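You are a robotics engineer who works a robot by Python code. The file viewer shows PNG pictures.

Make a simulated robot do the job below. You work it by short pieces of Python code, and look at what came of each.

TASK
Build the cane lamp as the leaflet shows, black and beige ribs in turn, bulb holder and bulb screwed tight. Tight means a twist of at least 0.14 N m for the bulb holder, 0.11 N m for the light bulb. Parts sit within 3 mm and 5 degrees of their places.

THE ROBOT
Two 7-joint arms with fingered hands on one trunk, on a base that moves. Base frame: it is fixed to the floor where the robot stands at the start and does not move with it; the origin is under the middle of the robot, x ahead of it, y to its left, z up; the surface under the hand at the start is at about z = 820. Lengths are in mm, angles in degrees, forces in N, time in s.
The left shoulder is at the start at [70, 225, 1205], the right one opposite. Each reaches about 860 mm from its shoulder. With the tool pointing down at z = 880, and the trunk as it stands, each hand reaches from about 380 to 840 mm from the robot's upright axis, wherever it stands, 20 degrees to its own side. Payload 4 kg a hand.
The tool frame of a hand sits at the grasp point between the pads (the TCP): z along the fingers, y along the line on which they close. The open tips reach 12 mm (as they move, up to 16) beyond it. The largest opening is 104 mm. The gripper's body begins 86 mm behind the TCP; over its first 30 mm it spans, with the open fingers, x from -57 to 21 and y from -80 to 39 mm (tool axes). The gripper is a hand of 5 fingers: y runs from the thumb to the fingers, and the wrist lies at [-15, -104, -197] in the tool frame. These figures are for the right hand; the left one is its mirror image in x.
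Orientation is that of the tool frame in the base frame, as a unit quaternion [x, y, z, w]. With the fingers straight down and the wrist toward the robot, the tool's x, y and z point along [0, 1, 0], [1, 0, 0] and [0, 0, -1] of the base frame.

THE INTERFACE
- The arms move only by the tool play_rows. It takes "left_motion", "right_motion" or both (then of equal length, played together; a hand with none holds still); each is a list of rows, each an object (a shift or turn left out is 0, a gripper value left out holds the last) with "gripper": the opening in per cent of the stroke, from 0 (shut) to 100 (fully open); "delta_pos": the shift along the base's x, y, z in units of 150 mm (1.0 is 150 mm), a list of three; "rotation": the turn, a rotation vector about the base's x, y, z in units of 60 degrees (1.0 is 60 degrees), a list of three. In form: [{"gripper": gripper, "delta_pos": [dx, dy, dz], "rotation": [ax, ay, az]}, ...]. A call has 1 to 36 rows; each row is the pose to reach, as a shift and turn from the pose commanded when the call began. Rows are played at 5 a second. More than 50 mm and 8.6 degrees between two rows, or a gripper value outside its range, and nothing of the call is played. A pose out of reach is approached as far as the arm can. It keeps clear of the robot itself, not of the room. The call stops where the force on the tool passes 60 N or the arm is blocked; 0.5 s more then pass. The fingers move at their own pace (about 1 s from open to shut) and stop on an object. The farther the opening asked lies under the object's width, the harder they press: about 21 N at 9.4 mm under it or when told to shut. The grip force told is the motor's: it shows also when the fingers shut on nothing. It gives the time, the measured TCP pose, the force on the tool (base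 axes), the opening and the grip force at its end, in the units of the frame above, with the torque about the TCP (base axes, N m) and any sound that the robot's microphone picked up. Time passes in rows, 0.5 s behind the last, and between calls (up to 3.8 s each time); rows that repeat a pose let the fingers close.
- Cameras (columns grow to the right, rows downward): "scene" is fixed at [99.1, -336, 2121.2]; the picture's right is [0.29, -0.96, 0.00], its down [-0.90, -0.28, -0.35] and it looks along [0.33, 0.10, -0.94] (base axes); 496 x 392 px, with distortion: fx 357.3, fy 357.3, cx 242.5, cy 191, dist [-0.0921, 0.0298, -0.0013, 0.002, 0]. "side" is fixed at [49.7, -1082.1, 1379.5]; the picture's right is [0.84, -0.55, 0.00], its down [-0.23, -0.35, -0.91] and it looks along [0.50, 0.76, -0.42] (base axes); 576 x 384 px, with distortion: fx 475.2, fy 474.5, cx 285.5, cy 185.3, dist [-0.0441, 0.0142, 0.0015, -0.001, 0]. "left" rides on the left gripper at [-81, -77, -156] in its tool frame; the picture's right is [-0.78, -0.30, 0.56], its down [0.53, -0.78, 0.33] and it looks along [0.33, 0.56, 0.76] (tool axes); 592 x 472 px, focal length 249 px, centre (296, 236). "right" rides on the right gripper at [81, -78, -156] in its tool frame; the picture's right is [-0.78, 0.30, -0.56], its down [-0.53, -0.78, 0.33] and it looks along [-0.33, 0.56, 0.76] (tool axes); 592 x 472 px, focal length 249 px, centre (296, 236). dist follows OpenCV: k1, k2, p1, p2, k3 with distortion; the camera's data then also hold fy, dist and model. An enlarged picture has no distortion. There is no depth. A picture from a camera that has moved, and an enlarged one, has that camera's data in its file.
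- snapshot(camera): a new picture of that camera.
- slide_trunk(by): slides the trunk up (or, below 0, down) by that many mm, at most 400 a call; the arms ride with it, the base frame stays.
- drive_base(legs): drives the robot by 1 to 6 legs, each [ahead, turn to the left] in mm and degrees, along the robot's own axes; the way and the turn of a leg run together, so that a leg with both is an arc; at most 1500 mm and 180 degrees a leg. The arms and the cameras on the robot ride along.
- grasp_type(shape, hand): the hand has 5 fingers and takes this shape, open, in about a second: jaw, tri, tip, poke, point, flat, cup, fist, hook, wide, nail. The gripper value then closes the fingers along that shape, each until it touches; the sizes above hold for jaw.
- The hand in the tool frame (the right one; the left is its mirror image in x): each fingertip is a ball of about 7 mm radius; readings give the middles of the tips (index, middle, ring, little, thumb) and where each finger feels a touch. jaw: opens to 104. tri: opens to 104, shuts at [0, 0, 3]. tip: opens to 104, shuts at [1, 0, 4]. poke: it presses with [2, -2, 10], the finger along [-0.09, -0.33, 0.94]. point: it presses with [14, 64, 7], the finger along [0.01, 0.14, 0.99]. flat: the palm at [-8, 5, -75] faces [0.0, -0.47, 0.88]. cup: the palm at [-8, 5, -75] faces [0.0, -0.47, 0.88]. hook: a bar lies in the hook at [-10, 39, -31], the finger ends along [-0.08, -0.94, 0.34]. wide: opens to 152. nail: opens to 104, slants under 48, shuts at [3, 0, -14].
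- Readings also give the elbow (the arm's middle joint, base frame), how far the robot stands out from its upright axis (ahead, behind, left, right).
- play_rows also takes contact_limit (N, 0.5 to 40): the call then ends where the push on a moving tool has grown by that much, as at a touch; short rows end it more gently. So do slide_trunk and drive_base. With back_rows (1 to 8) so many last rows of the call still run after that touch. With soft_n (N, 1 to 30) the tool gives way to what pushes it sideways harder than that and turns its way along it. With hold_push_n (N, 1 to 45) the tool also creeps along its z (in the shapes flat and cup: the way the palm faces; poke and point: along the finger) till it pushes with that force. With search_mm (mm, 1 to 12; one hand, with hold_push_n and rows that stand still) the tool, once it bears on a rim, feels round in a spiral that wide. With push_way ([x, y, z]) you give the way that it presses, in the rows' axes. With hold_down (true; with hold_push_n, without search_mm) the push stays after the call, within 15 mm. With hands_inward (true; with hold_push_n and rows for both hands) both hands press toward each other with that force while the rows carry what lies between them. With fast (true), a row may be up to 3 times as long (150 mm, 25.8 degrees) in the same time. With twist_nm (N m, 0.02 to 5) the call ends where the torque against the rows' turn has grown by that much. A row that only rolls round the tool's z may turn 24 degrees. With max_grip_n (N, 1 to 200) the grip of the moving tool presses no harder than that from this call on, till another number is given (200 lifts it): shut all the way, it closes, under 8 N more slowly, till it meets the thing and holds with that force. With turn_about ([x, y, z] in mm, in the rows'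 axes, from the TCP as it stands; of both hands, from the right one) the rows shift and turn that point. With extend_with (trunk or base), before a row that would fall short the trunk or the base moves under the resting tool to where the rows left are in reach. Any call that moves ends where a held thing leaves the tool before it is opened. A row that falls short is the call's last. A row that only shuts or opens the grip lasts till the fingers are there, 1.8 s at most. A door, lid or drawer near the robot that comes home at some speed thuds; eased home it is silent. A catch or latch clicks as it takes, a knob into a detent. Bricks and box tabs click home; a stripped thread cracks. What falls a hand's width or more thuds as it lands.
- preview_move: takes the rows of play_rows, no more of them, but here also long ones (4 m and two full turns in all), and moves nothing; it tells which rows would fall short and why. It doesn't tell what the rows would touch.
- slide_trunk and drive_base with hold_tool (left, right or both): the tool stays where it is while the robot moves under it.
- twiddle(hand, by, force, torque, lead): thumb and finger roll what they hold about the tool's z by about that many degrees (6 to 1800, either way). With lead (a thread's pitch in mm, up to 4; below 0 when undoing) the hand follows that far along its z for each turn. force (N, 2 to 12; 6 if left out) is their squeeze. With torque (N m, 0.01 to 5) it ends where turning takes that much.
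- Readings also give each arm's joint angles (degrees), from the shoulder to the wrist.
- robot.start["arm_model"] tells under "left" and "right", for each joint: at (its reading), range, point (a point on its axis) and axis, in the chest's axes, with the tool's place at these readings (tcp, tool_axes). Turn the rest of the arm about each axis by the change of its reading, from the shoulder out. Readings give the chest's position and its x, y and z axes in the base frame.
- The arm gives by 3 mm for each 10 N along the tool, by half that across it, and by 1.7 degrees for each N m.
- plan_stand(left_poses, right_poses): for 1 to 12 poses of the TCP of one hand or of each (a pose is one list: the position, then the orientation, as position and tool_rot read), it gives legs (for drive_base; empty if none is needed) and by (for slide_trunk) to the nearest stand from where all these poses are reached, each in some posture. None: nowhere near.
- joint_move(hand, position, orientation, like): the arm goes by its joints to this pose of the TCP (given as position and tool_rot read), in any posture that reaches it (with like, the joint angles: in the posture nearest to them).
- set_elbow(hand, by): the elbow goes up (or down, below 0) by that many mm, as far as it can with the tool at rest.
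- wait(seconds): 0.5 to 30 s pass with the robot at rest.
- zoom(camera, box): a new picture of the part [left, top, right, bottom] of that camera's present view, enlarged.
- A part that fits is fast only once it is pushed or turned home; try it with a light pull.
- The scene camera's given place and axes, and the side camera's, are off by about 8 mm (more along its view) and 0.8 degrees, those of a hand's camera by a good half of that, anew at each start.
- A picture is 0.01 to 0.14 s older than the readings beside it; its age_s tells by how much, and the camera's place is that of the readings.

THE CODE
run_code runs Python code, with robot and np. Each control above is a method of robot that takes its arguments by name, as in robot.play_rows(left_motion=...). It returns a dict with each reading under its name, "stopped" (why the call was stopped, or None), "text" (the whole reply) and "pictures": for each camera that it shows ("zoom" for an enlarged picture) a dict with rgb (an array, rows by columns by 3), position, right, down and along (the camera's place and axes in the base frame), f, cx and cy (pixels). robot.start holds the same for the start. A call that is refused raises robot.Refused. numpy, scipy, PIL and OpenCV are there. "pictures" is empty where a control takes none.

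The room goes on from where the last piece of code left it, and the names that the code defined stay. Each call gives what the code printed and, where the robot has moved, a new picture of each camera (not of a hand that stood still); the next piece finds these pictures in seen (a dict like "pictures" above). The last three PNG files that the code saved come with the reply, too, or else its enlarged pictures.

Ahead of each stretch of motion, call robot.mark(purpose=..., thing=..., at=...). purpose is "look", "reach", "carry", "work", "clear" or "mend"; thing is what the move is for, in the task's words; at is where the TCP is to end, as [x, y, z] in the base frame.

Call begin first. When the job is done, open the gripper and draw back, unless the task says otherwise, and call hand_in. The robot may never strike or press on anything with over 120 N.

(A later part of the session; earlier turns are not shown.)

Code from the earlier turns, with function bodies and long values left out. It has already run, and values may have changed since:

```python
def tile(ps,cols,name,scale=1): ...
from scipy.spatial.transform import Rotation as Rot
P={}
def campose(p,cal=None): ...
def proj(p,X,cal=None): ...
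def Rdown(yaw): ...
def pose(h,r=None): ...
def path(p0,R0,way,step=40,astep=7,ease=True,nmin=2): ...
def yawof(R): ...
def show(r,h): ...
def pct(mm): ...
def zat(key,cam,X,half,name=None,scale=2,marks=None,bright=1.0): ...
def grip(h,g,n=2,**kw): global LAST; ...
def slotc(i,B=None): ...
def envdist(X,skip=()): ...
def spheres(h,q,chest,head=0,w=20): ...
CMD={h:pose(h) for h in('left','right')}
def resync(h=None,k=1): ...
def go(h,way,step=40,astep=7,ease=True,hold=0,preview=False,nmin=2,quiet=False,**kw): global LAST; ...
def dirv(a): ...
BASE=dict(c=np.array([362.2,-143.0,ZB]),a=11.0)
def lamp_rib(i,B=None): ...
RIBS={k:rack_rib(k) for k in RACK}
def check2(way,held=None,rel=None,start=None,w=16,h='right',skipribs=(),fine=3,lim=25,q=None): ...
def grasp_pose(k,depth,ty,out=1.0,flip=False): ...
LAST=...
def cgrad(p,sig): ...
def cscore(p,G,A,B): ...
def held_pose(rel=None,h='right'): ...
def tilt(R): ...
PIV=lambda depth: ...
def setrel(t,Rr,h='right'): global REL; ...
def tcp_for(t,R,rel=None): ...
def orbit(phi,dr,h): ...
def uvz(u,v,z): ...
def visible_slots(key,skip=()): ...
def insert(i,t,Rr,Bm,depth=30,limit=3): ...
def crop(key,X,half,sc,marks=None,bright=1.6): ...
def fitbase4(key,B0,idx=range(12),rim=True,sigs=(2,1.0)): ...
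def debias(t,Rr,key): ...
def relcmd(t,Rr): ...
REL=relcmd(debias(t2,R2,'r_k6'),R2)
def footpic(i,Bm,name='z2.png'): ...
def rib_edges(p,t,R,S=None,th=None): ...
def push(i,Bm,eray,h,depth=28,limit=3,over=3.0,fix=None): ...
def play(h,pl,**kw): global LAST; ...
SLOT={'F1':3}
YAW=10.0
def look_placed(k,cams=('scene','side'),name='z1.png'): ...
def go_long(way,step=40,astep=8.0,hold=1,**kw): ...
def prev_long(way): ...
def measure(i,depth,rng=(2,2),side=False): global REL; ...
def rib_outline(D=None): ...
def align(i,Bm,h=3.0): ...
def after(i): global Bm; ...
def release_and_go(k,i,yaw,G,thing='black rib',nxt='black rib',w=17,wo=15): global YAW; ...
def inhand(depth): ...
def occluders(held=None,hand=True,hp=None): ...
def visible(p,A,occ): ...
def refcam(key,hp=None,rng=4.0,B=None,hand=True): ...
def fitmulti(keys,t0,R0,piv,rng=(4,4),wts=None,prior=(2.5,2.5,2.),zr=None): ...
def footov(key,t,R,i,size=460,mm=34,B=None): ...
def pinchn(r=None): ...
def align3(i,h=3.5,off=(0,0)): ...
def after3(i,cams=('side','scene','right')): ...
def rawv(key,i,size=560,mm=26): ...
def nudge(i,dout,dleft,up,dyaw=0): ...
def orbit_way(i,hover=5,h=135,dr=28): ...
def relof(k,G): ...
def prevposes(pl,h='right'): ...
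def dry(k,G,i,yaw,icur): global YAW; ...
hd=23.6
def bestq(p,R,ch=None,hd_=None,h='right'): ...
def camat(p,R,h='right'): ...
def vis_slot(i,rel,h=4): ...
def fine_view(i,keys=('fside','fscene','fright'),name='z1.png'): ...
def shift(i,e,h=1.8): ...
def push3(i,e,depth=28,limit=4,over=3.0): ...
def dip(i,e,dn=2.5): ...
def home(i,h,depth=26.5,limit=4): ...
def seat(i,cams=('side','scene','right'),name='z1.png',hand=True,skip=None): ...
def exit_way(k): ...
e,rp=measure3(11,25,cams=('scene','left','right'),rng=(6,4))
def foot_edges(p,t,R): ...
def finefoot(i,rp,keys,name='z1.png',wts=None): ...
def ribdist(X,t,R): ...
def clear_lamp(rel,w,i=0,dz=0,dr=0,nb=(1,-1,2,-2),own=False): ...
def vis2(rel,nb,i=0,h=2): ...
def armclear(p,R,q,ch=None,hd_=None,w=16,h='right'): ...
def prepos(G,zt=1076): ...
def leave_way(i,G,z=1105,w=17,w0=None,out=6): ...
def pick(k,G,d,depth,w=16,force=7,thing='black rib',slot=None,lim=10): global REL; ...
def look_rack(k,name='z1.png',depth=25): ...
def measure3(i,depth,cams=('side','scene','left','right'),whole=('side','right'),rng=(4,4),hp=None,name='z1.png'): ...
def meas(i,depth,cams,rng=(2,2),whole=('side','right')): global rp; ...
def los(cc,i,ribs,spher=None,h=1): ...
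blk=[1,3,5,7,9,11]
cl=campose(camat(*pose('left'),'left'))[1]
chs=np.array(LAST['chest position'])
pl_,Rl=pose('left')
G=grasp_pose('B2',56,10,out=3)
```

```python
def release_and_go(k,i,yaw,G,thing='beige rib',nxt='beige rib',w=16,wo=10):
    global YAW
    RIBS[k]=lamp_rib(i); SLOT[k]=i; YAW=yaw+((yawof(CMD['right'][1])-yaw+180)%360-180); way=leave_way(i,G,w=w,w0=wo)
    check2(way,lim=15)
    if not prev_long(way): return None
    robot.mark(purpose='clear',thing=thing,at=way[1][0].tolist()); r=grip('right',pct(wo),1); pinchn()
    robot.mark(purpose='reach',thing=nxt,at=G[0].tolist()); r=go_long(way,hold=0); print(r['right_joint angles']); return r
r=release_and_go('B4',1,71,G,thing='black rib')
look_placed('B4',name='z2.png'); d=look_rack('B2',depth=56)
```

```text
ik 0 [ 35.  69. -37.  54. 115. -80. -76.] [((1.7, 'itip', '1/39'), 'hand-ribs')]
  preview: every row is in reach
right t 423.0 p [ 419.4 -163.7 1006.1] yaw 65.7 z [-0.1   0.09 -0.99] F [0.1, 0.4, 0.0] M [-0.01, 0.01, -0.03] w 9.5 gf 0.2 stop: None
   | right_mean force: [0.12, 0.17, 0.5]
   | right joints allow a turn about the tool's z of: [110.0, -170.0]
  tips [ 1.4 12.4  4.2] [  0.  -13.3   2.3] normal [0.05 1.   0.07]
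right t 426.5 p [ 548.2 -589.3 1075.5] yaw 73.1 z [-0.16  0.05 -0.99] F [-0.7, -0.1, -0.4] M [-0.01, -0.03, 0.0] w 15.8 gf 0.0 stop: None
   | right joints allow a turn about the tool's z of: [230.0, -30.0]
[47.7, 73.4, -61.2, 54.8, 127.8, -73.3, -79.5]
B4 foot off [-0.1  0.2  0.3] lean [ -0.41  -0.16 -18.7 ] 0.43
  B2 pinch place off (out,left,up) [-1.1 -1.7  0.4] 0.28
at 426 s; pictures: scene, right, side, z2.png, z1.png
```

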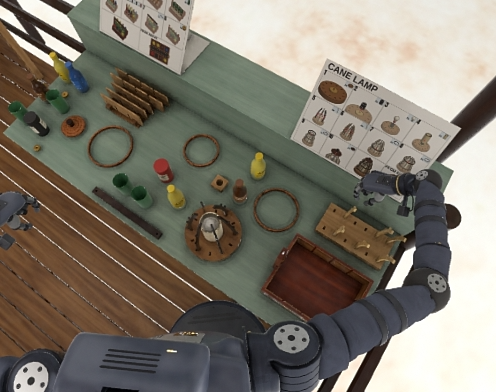

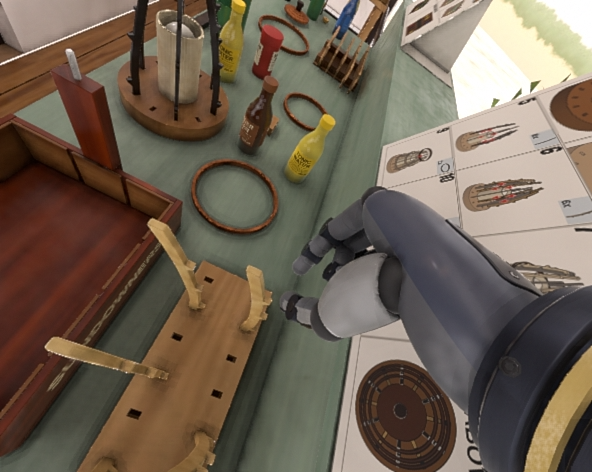

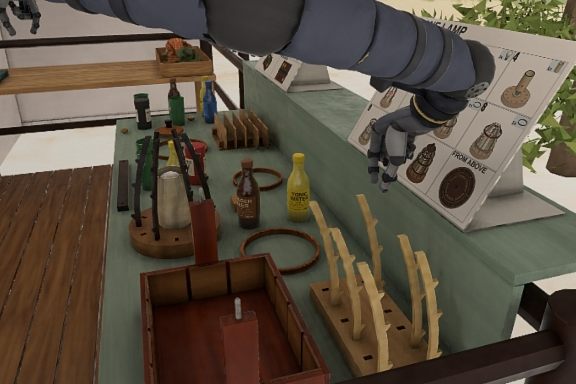

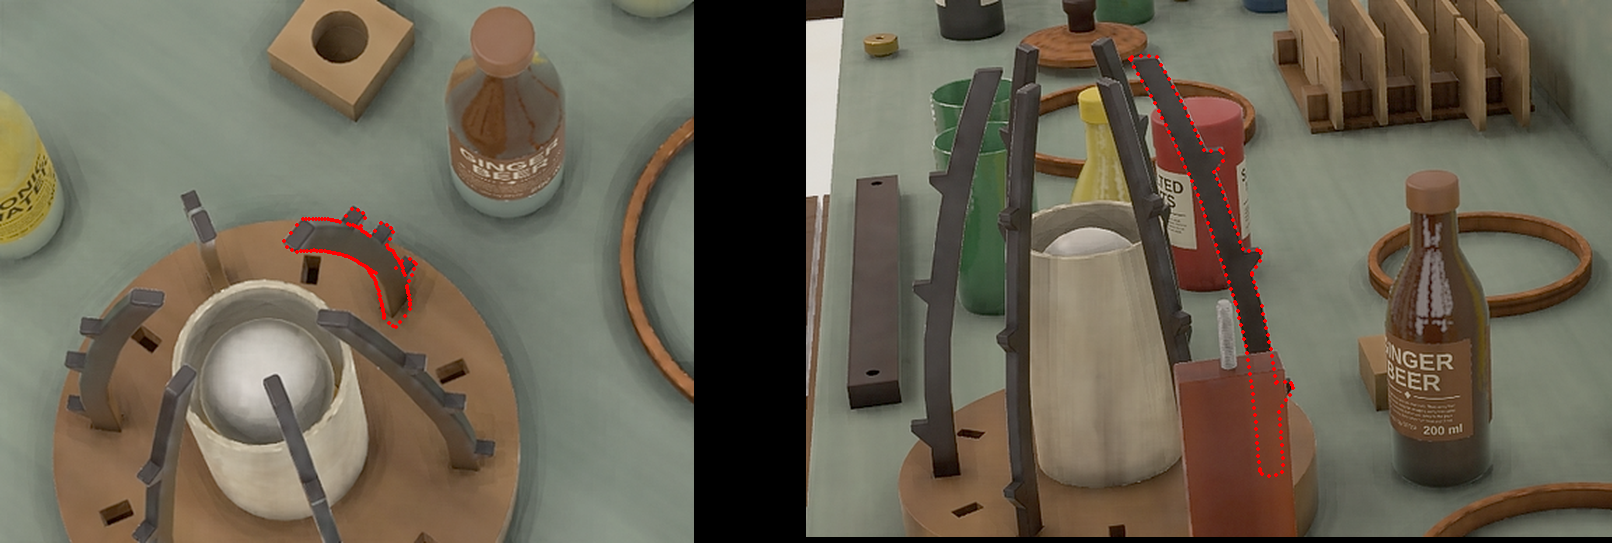

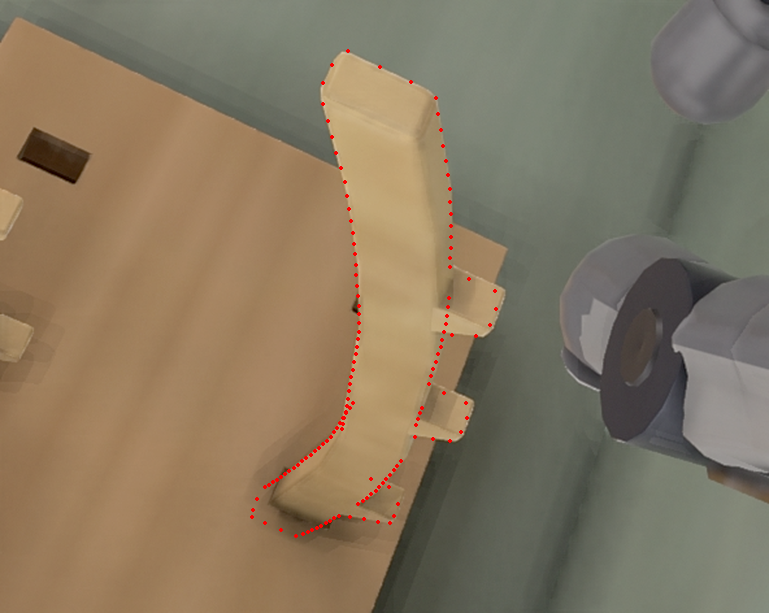

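```python
THING='beige rib'
r=pick('B2',G,d,56,force=7,slot=6,thing=THING)
way=[tcp_for(*w) for w in exit_way('B2')+orbit_way(6,5)]
q=check2(way,'B2',REL,w=3); print(prev_long(way)); print('pinch on the rib',(np.array([.8,-.5,4])-REL[0])@REL[1])
```

```text
right t 429.4 p [ 541.8 -586.6 1004. ] yaw 73.8 z [-0.16  0.05 -0.99] F [-0.4, -0.6, 0.7] M [-0.01, -0.01, -0.01] w 4.3 gf 6.8 stop: None
   | right_mean force: [0.1, 0.06, -0.05]
   | right_touch: [[1.3, 3.5, 4.1], -, -, -, [0.4, -4.1, 3.1]]
   | right joints allow a turn about the tool's z of: [50.0, -20.0]
  tips [1.8 7.1 3.4] [ 0.  -9.7  3.6] normal [ 0.11  0.99 -0.01]
right t 431.2 p [ 543.7 -585.4 1033.8] yaw 73.7 z [-0.16  0.05 -0.99] F [-0.1, 0.0, 0.3] M [0.0, -0.03, 0.0] w 4.4 gf 7.4 stop: None
   | right_touch: [[1.6, 2.6, 4.5], -, -, -, [1.0, -4.5, 2.9]]
   | right joints allow a turn about the tool's z of: [50.0, -30.0]
  tips [1.8 7.1 3.4] [  0.8 -10.    2.2] normal [0.06 1.   0.07]
  fit [-1.77  0.99  1.22 -1.44 -0.81  0.48] [np.float64(0.296), np.float64(0.296), np.float64(0.25)]
  in hand: lean [ -0.9   -1.75 -15.17] 0.3
  foot in the tool frame [-44.41  -4.99 150.81]
  ik 0 [  85.   -1. -121.   92.   89.  -99. -158.] [((9.1, 'idip', '138/138'), 'hand-ribs'), ((13.5, '', '138/138'), 'rib-ribs'), ((22.5, '', '138/138'), 'rib-ltube')]
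  preview: every row is in reach
True
pinch on the rib [-22.    -0.07 152.1 ]
at 431 s; pictures: scene, right, side, z1.png
```

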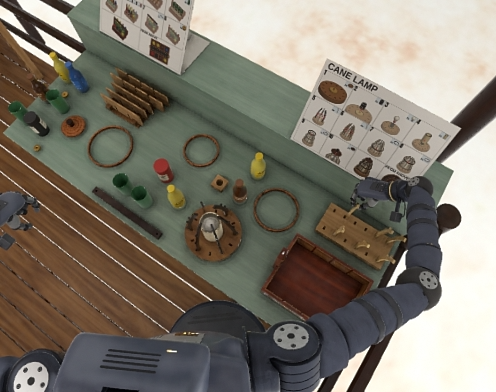

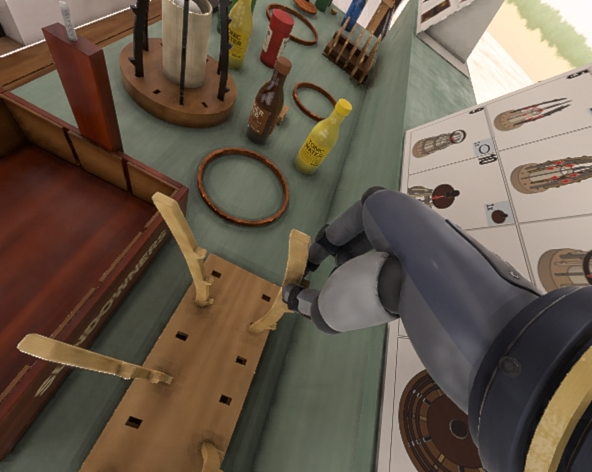

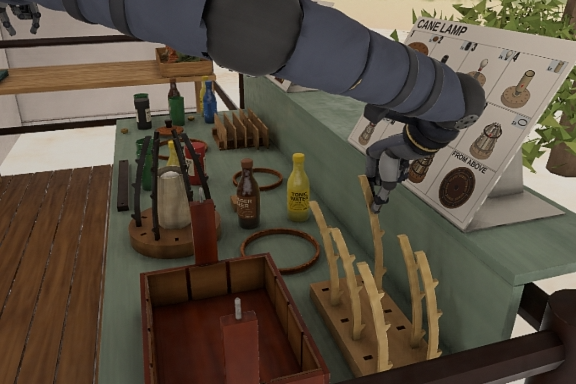

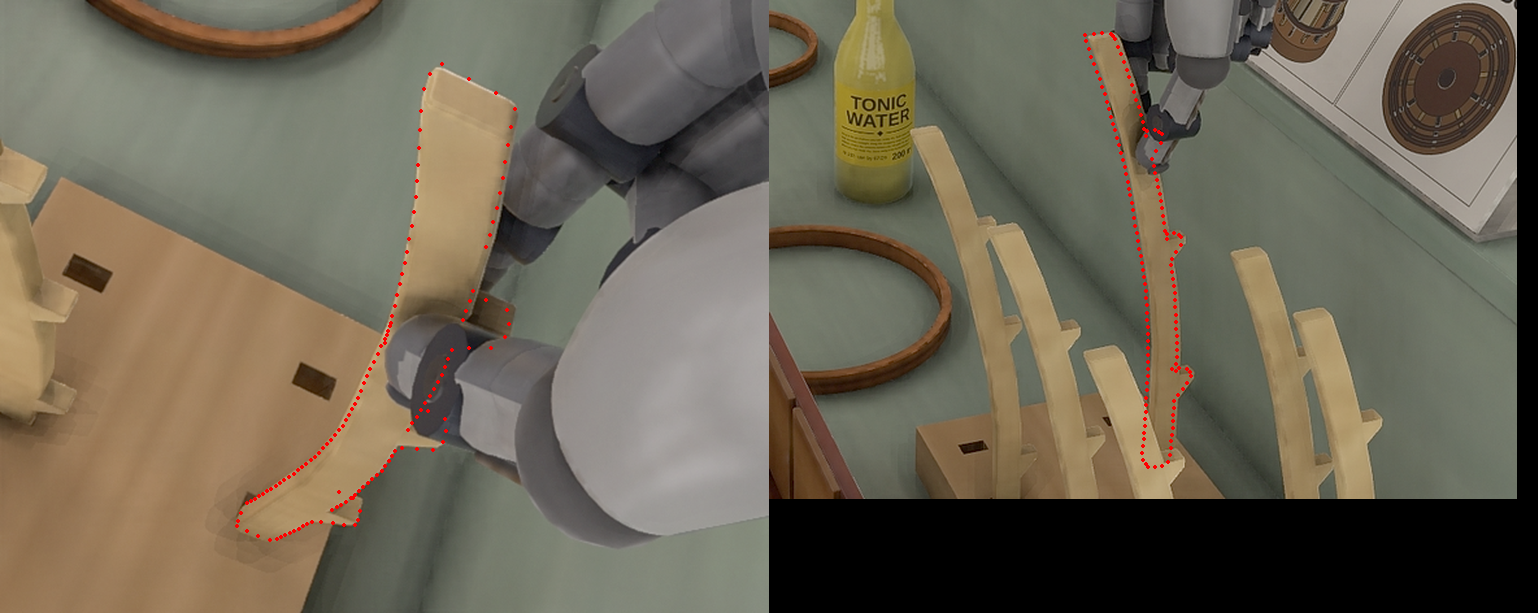

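```python
r=go_long(way); print(r['right_joint angles']); pinchn()
e=meas(6,56,('side','scene'),rng=(5,4))
```

```text
right t 436.2 p [ 431.1  -85.5 1144.3] yaw 128.7 z [-0.14 -0.07 -0.99] F [-0.4, -0.2, 0.1] M [-0.02, -0.01, 0.0] w 4.4 gf 7.1 stop: None
   | right_touch: [[1.8, 2.7, 3.6], -, -, -, [1.3, -3.8, 2.6]]
   | right joints allow a turn about the tool's z of: [230.0, -50.0]
right t 441.2 p [ 303.2 -153.8 1036.1] yaw -80.2 z [ 0.16 -0.   -0.99] F [-0.6, -0.1, -0.1] M [0.0, -0.01, -0.02] w 3.8 gf 7.2 stop: None
   | right_touch: [[2.1, 1.9, 3.6], -, -, -, [0.8, -5.5, 2.8]]
   | right joints allow a turn about the tool's z of: [280.0, -30.0]
[84.2, -0.3, -119.9, 91.7, 87.7, -99.9, -158.6]
  tips [1.8 7.1 3.4] [ 1.2 -9.8  2.9] normal [0.04 1.   0.03]
   side [ 0.1 -0.3] 0.41 58;   scene [-0.3  0.1] 0.39 66;  fit [ 2.03  0.86  0.45  1.15 -0.18 -0.41] [0.357, 0.333, 0.332]
  foot (out,left,up) [-1.56  4.95  4.6 ] lean [  -0.8     1.95 -168.66] az wanted -169.0
     fside slot shift [-0.  -0.1] 80     fscene slot shift [-0.  -0.3] 46
  fine [0.53 0.29 0.32] foot (out,left,up) [-1.03  5.21  5.62]
at 441 s; pictures: scene, right, side, z2.png, z1.png
```

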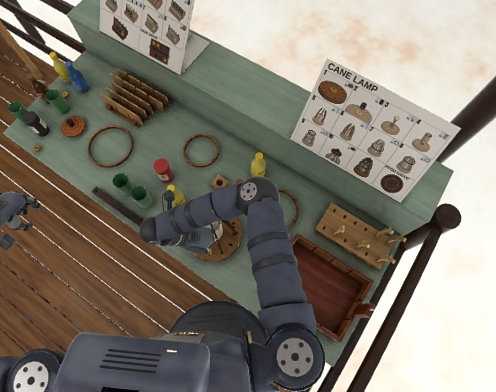

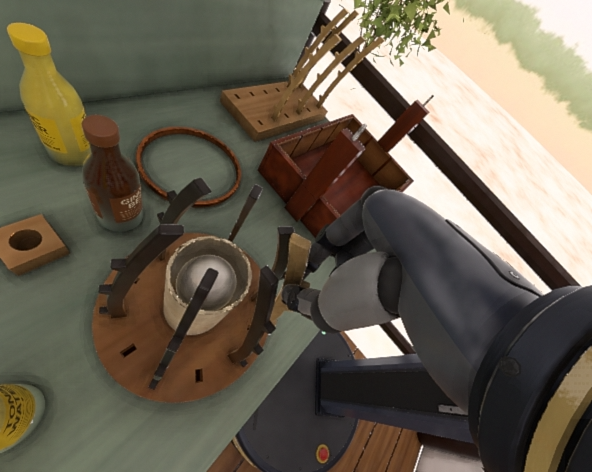

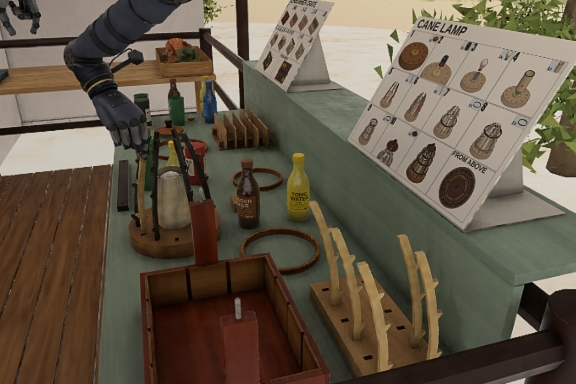

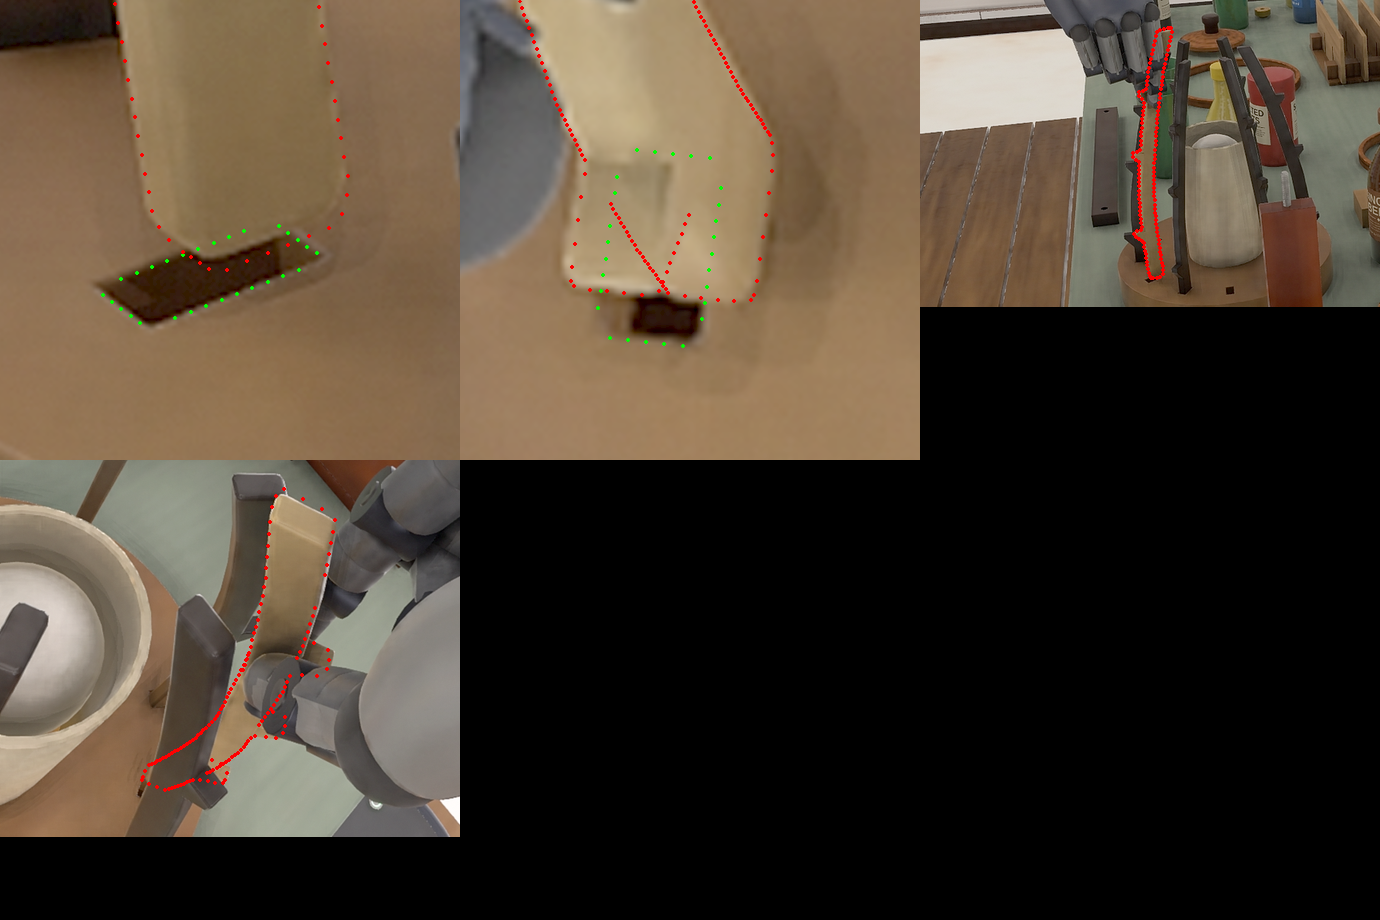

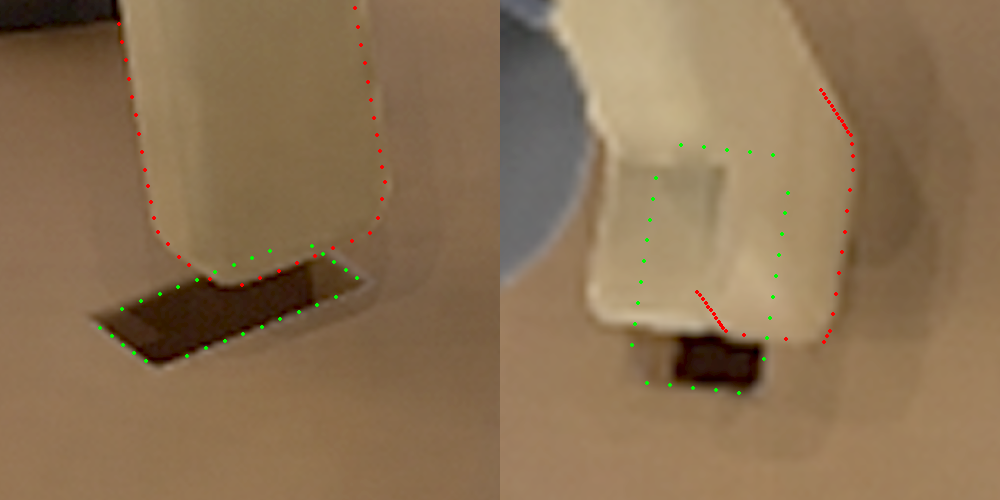

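```python
def align4(i,e,h=1.8,fy=1.0):
    """turn the rib upright about its foot and put the foot h over the slot"""
    p,R=CMD['right']; pm,Rm=pose('right'); t,Rr=rp; ts,Rs=lamp_rib(i); foot=t-21.3*Rr[:,2]+p-pm
    v=Rot.from_matrix(Rs@Rr.T).as_rotvec(); v[2]*=fy; D=Rot.from_rotvec(v).as_matrix(); p1=foot+D@(p-foot)+Rs@[-e[0],-e[1],h-e[2]]
    return go('right',[(p1,D@R)],step=4,astep=2.0,hold=1)
r=align4(6,e,1.9); pinchn()
e=meas(6,56,('side','scene'))
```

```text
right t 442.0 p [ 303.7 -155.4 1032.6] yaw -80.3 z [ 0.14  0.02 -0.99] F [0.7, 0.2, 0.0] M [0.01, 0.01, 0.04] w 3.8 gf 6.7 stop: None
   | right_touch: [[2.0, 1.1, 4.6], -, -, -, [1.0, -5.0, 2.8]]
   | right joints allow a turn about the tool's z of: [310.0, -30.0]
  tips [1.8 7.1 3.4] [ 1.2 -9.8  2.9] normal [0.04 1.   0.03]
   side [ 0.1 -0.2] 0.41 56;   scene [-0.3  0.1] 0.4 61;  fit [ 0.19  0.14 -2.86 -0.39  0.58  0.85] [0.359, 0.355, 0.351]
  foot (out,left,up) [-0.26  1.15  2.06] lean [  -0.22    0.42 -171.66] az wanted -169.0
     fside slot shift [ 0.1 -0.2] 80     fscene slot shift [ 0.1 -0.3] 42
  fine [ 0.22 -0.84  0.15] foot (out,left,up) [-0.04  0.3   2.91]
at 442 s; pictures: scene, right, side, z2.png, z1.png
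```

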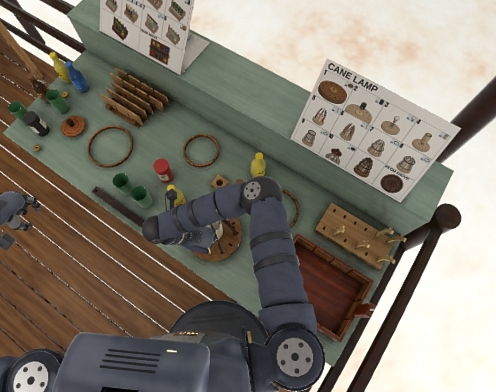

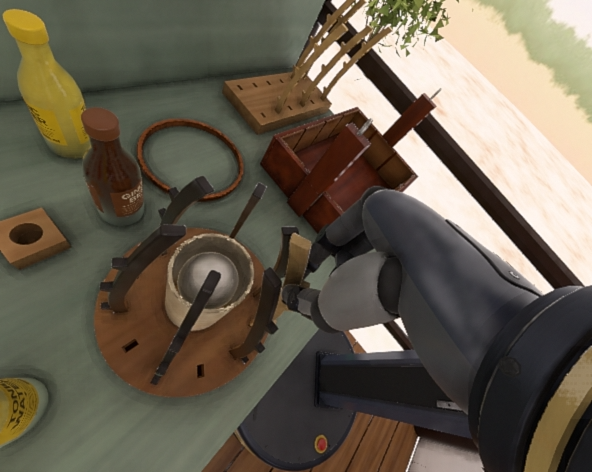

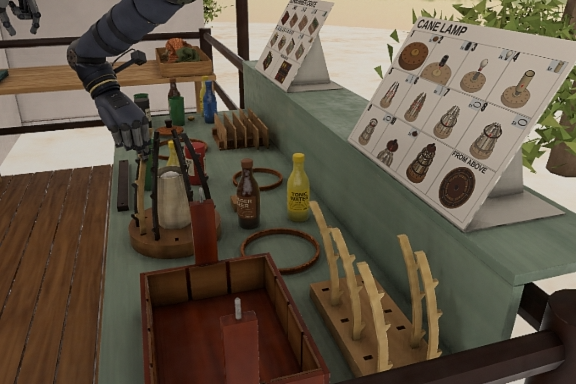

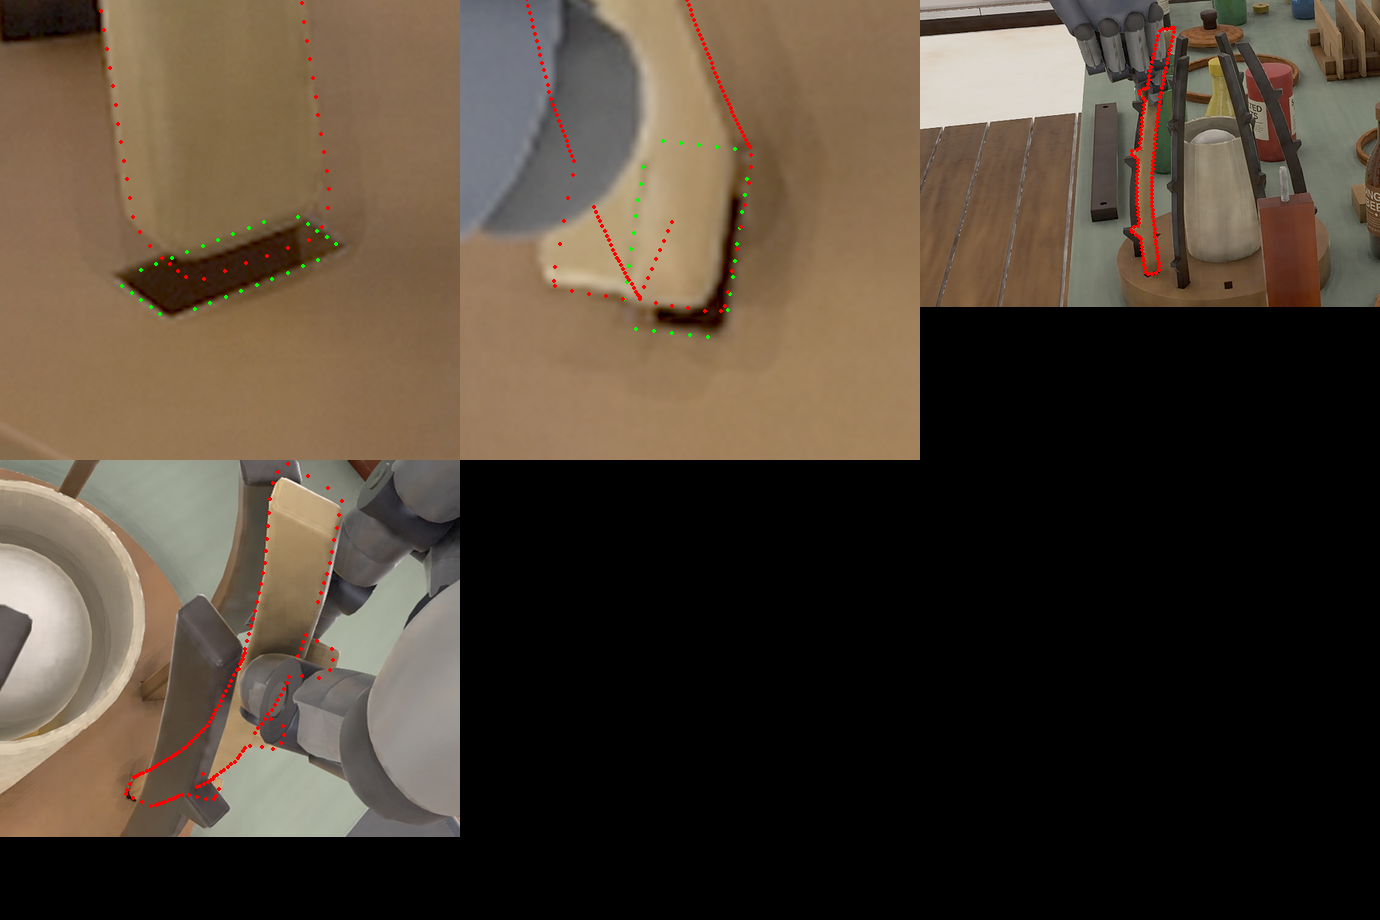

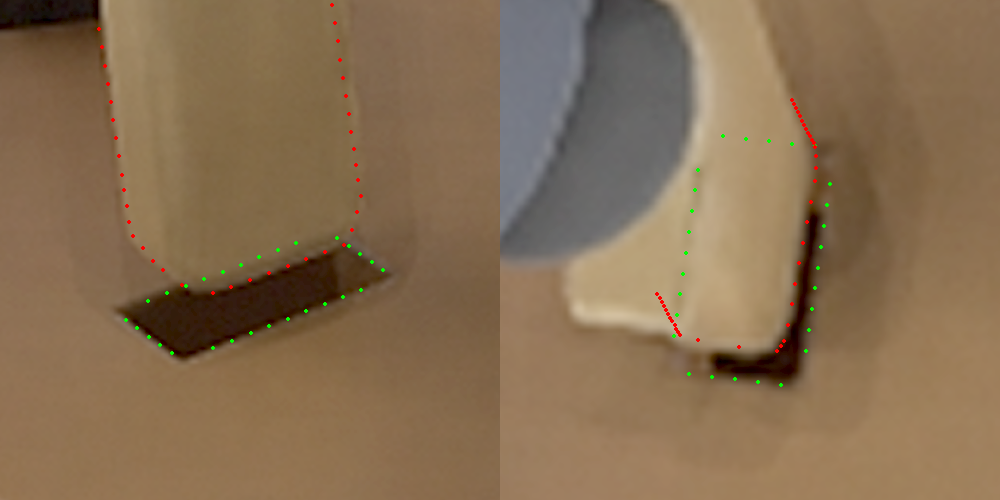

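```python
robot.mark(purpose='work',thing=THING,at=tcp_for(*lamp_rib(6))[0].tolist())
r,dd=push3(6,(0,.15,2.9),depth=24,limit=3.5); x=seat(6,cams=('side','scene'))
tile([zat('a','right',pose('right')[0],60,bright=1.5,scale=1.2),zat('b','side',pose('right')[0]+[0,0,15],22,bright=1.8,scale=1.2)],2,'z2.png')
```

```text
right t 445.1 p [ 304.  -153.9 1009.9] yaw -80.4 z [ 0.14  0.02 -0.99] F [-0.5, -0.5, 0.8] M [-0.02, 0.01, 0.02] w 3.1 gf 6.9 stop: stopped in row 12 (right hand): the force on the tool changed by as much as was asked; the commanded pose now lies on the row's line, as far along as the tool got
   | right_touch: [[1.0, 3.4, 4.1], -, -, -, [1.3, -4.0, 3.5]]
   | right joints allow a turn about the tool's z of: [320.0, -30.0]
   | stopped in row 12 (right hand): the force on the tool changed by as much as was asked; the commanded pose now lies on the row's line, as far along as the tool got
  foot is about 19.4 mm into the slot
  slot 6 off (out,left,up) [-0.27 -0.09  1.58] lean [  -0.31   -0.28 -169.  ]
at 445 s; pictures: scene, right, side, z1.png, z2.png
```

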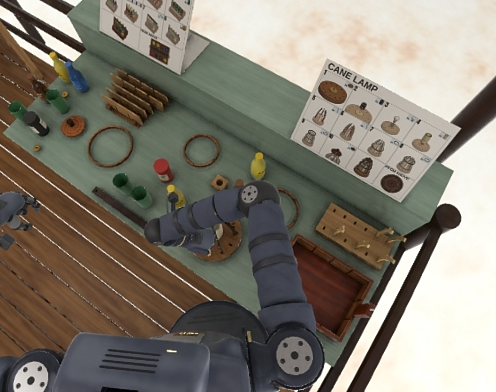

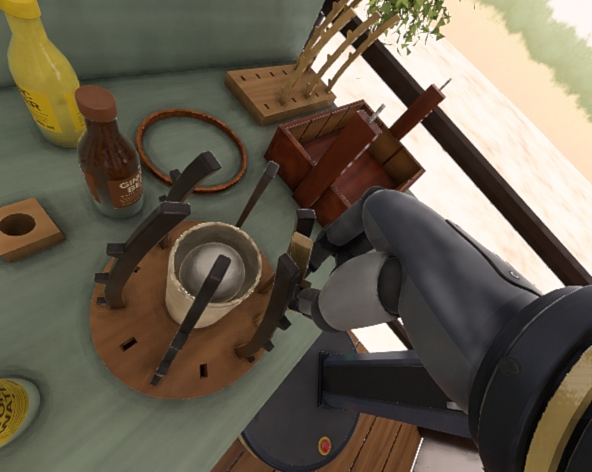

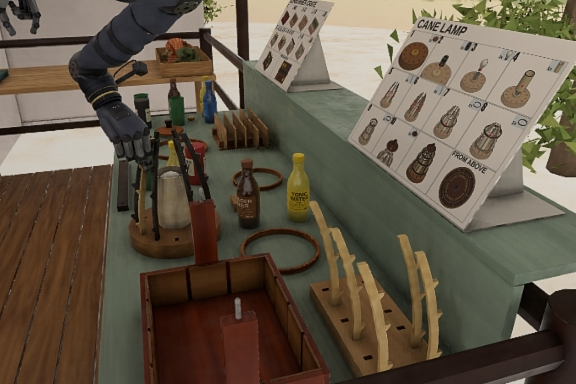

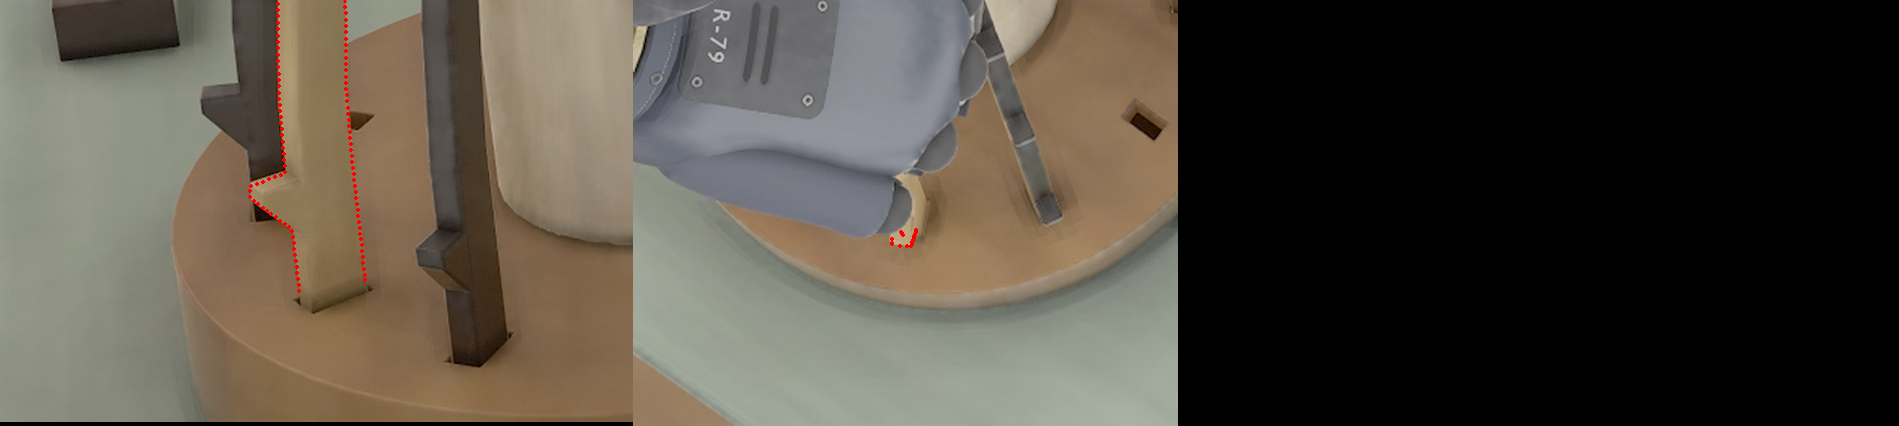

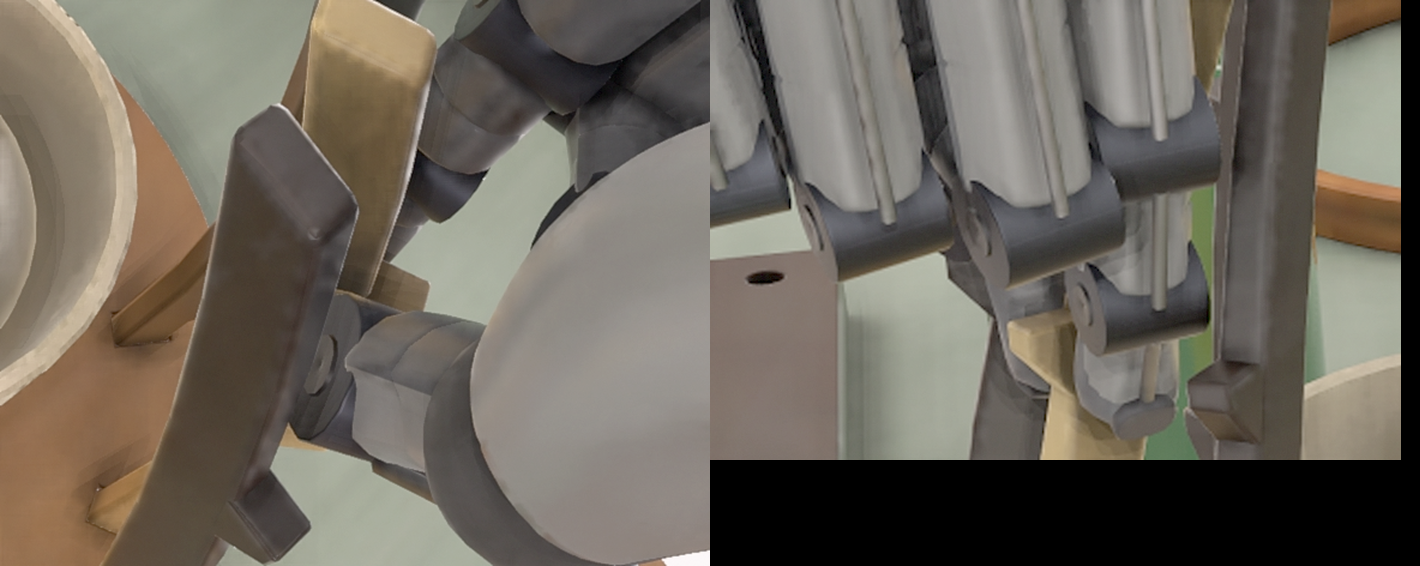

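```python
def leave_way(i,G,z=1105,w=17,w0=None,out=6):
    p,R=CMD['right']; o=dirv(BASE['a']-30*i); pre=prepos(G)
    y0=YAW; y1=(yawof(G[1])+60)%360-60; n=max(2,int(np.ceil(abs(y1-y0)/60)))
    way=[(p+o*9+[0,0,7],R,None),(p+o*16+[0,0,30],R,None),(np.r_[(p+16*o)[:2],1080],R,None)]; top=way[-1][0]
    D0=Rdown(y0).T@R; D1=Rdown(y1).T@G[1]
    for f in np.arange(1,n+1)/(n+1):
        D=D0@Rot.from_rotvec(f*Rot.from_matrix(D0.T@D1).as_rotvec()).as_matrix(); g=min(1,max(0,(f-.1)/.85))
        way.append((np.r_[(top+g*(pre-top))[:2],z],Rdown(y0+f*(y1-y0))@D,pct(w)))
    return way+[(pre,G[1],pct(w))]
def release_and_go(k,i,yaw,G,thing='beige rib',nxt='beige rib',w=16,wo=7.6,pre=None):
    global YAW
    RIBS[k]=lamp_rib(i); SLOT[k]=i; YAW=yaw+((yawof(CMD['right'][1])-yaw+180)%360-180); way=leave_way(i,G,w=w)
    if pre is not None: way[-1]=(pre,)+way[-1][1:]
    check2(way,lim=15,w=wo)
    if not prev_long(way): return None
    robot.mark(purpose='clear',thing=thing,at=way[2][0].tolist()); r=grip('right',pct(wo),1); pinchn()
    robot.mark(purpose='reach',thing=nxt,at=G[0].tolist())
    pl=path(*CMD['right'],way[:2],9,8,ease=False); p2=path(*pl[-1][:2],way[2:],40,8); pl+=p2
    if len(pl)>36: r=play('right',pl[:18]); r=r if r['stopped'] else play('right',pl[18:])
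    else: r=play('right',pl)
    print(r['right_joint angles']); return r
G=grasp_pose('B5',56,11,out=3)
r=release_and_go('B2',6,281,G,pre=np.r_[(G[0]+RIBS['B5'][1]@[-1,-1.2,0])[:2],1076])
look_placed('B2',name='z2.png'); d=look_rack('B5',depth=56)
```

```text
ik 0 [ 38.  74. -48.  35. 125. -90. -97.] [((0.1, 'ttip', '1/94'), 'hand-ribs')]
  preview: every row is in reach
right t 446.0 p [ 304.2 -155.5 1010.7] yaw -80.4 z [ 0.14  0.02 -0.99] F [0.2, 0.1, -1.0] M [0.0, 0.03, 0.05] w 7.2 gf 0.1 stop: None
   | right_mean force: [-0.36, 0.03, 0.34]
   | right joints allow a turn about the tool's z of: [320.0, -30.0]
  tips [1.4 8.9 4.2] [ -0.5 -12.1   2.4] normal [0.09 0.99 0.09]
right t 453.0 p [ 506.1 -714.8 1074.7] yaw 73.4 z [-0.19  0.05 -0.98] F [0.1, 0.0, 0.2] M [0.02, 0.02, 0.0] w 16.3 gf 0.1 stop: None
   | right joints allow a turn about the tool's z of: [230.0, -10.0]
[68.7, 75.8, -105.2, 34.0, 153.8, -83.9, -102.7]
B2 foot off [ 0.1 -0.   1.1] lean [  -0.27    0.55 -170.32] 0.47
  B5 pinch place off (out,left,up) [-2.5 -1.6  0.6] 0.3
at 453 s; pictures: scene, right, side, z2.png, z1.png
```

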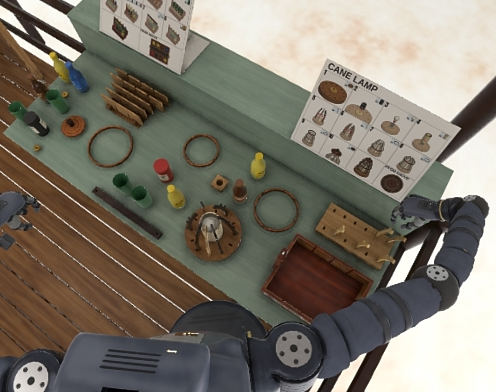

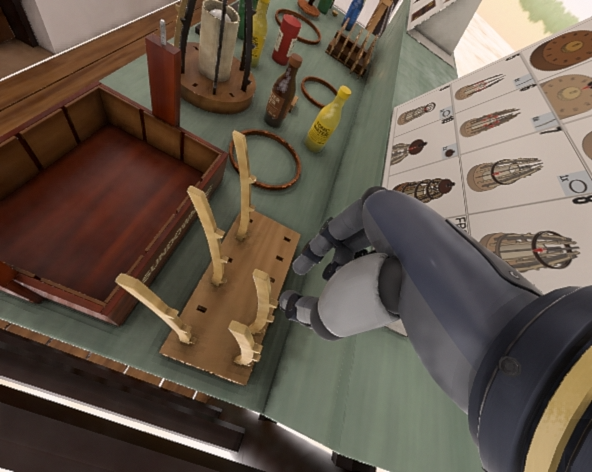

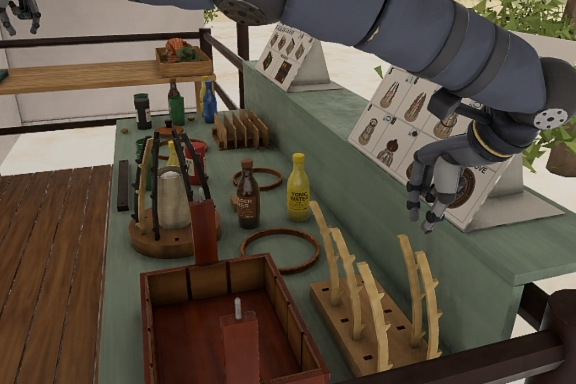

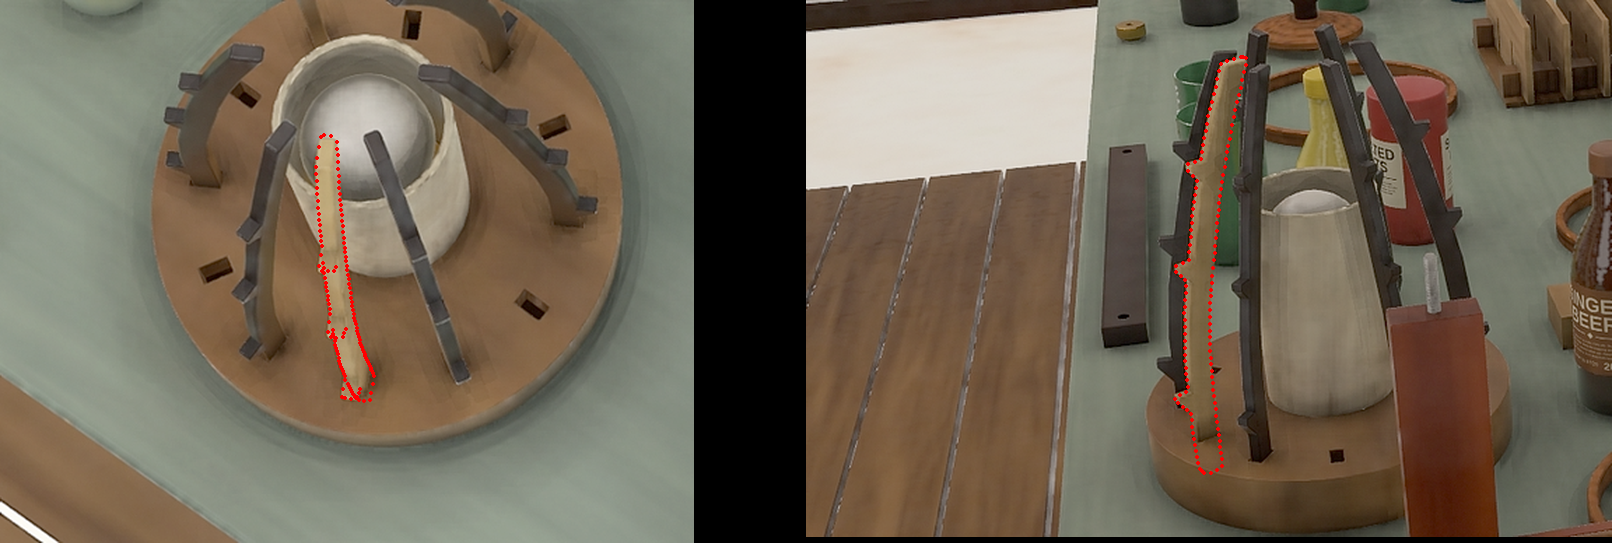

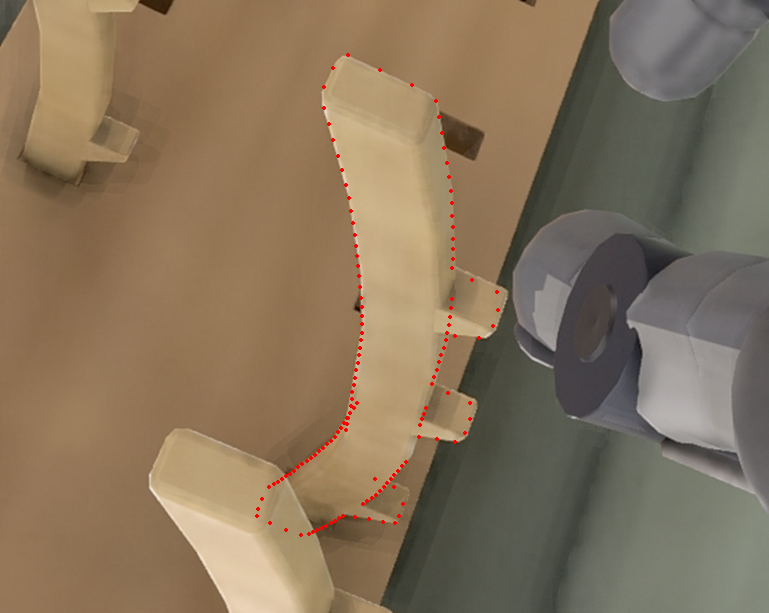

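```python
def pick_trunk(k,G,d,depth,slot,w=16,force=7,by=None):
    global REL
    R_=RIBS[k][1]; off=R_@np.array([d[0],d[1],d[2]*.5]); g=G[0]+off; pm=pose('right')[0]; lat=(g-pm)*[1,1,0]; by=by or float((g-pm)[2]+3); print('  lateral',(lat@R_).round(1),'by',round(by,1))
    assert abs((lat@R_)[1])<3.5
    robot.mark(purpose='reach',thing=THING,at=g.tolist())
    global LAST
    c0=LAST['chest position'][2]; LAST=robot.slide_trunk(by=by); show(LAST,'right'); assert not LAST['stopped']
    for h in('left','right'): CMD[h]=(CMD[h][0]+[0,0,by],CMD[h][1])
    resync(None,.3); print(LAST['chest position'])
    d2=look_rack(k,name='z2.png',depth=depth); off=R_@((np.array(d)+np.array(d2))/2*[1,1,.5]); g=G[0]+off; pm=pose('right')[0]; g=g+(CMD['right'][0]-pm)*.5
    go('right',[(g,G[1],pct(w))],step=22,quiet=True); r=grip('right',0,2,max_grip_n=force); resync('right',.3); pinchn()
    p,R=CMD['right']; REL=((RIBS[k][0]+off-p)@R,R.T@R_)
    robot.mark(purpose='carry',thing=THING,at=tcp_for(*lamp_rib(slot))[0].tolist())
    r=go('right',[(p+[0,0,32],R)],step=5,ease=False,contact_limit=10); pinchn()
    if not r['stopped']: inhand(depth)
    return r
r=pick_trunk('B5',G,d,56,8)
way=[tcp_for(*w) for w in exit_way('B5')+orbit_way(8,5)]
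q=check2(way,'B5',REL,w=3); print(prev_long(way)); print('pinch on the rib',(np.array([.8,-.5,4])-REL[0])@REL[1])
```

```text
lateral [-2.6  0.4  0. ] by -69.8
right t 454.4 p [ 504.6 -714.4 1005.8] yaw 73.5 z [-0.19  0.05 -0.98] F [0.5, -0.4, 0.1] M [0.01, -0.01, -0.01] w 16.3 gf 0.1 stop: None
[-94.2, -268.5, 1355.1]
  B5 pinch place off (out,left,up) [ 0.1 -0.4  0.2] 0.22
right t 456.5 p [ 504.8 -714.6 1002.1] yaw 73.5 z [-0.19  0.05 -0.98] F [-0.2, 0.5, -0.7] M [0.01, 0.02, -0.04] w 4.8 gf 6.9 stop: None
   | right_mean force: [0.19, -0.08, 0.1]
   | right_touch: [[1.9, 4.2, 3.6], -, -, -, [-0.2, -3.4, 3.6]]
   | right joints allow a turn about the tool's z of: [230.0, -10.0]
  tips [1.3 8.  3.7] [ 0.  -8.8  2.5] normal [0.08 0.99 0.07]
right t 458.3 p [ 504.5 -713.4 1034.2] yaw 73.5 z [-0.19  0.05 -0.98] F [0.2, -0.3, 0.2] M [0.02, 0.04, 0.01] w 4.8 gf 6.7 stop: None
   | right_touch: [[0.0, 4.3, 4.9], -, -, -, [-0.6, -2.8, 2.0]]
   | right joints allow a turn about the tool's z of: [240.0, -10.0]
  tips [1.3 8.  3.7] [ 0.  -8.8  2.5] normal [0.08 0.99 0.07]
  fit [ 0.83  0.78  1.23 -0.93 -1.83  1.29] [np.float64(0.308), np.float64(0.279), np.float64(0.279)]
  in hand: lean [ -0.88   0.7  -15.22] 0.31
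  foot in the tool frame [-47.89   1.64 148.36]
  ik 0 [  87.   -0. -104.   67.  116. -106. -125.] [((8.6, 'idip', '122/122'), 'hand-ribs'), ((13.5, '', '122/122'), 'rib-ribs'), ((22.8, '', '122/122'), 'rib-ltube')]
  preview: every row is in reach
True
pinch on the rib [-22.03   0.76 150.76]
at 458 s; pictures: scene, right, left, side, z2.png, z1.png
```

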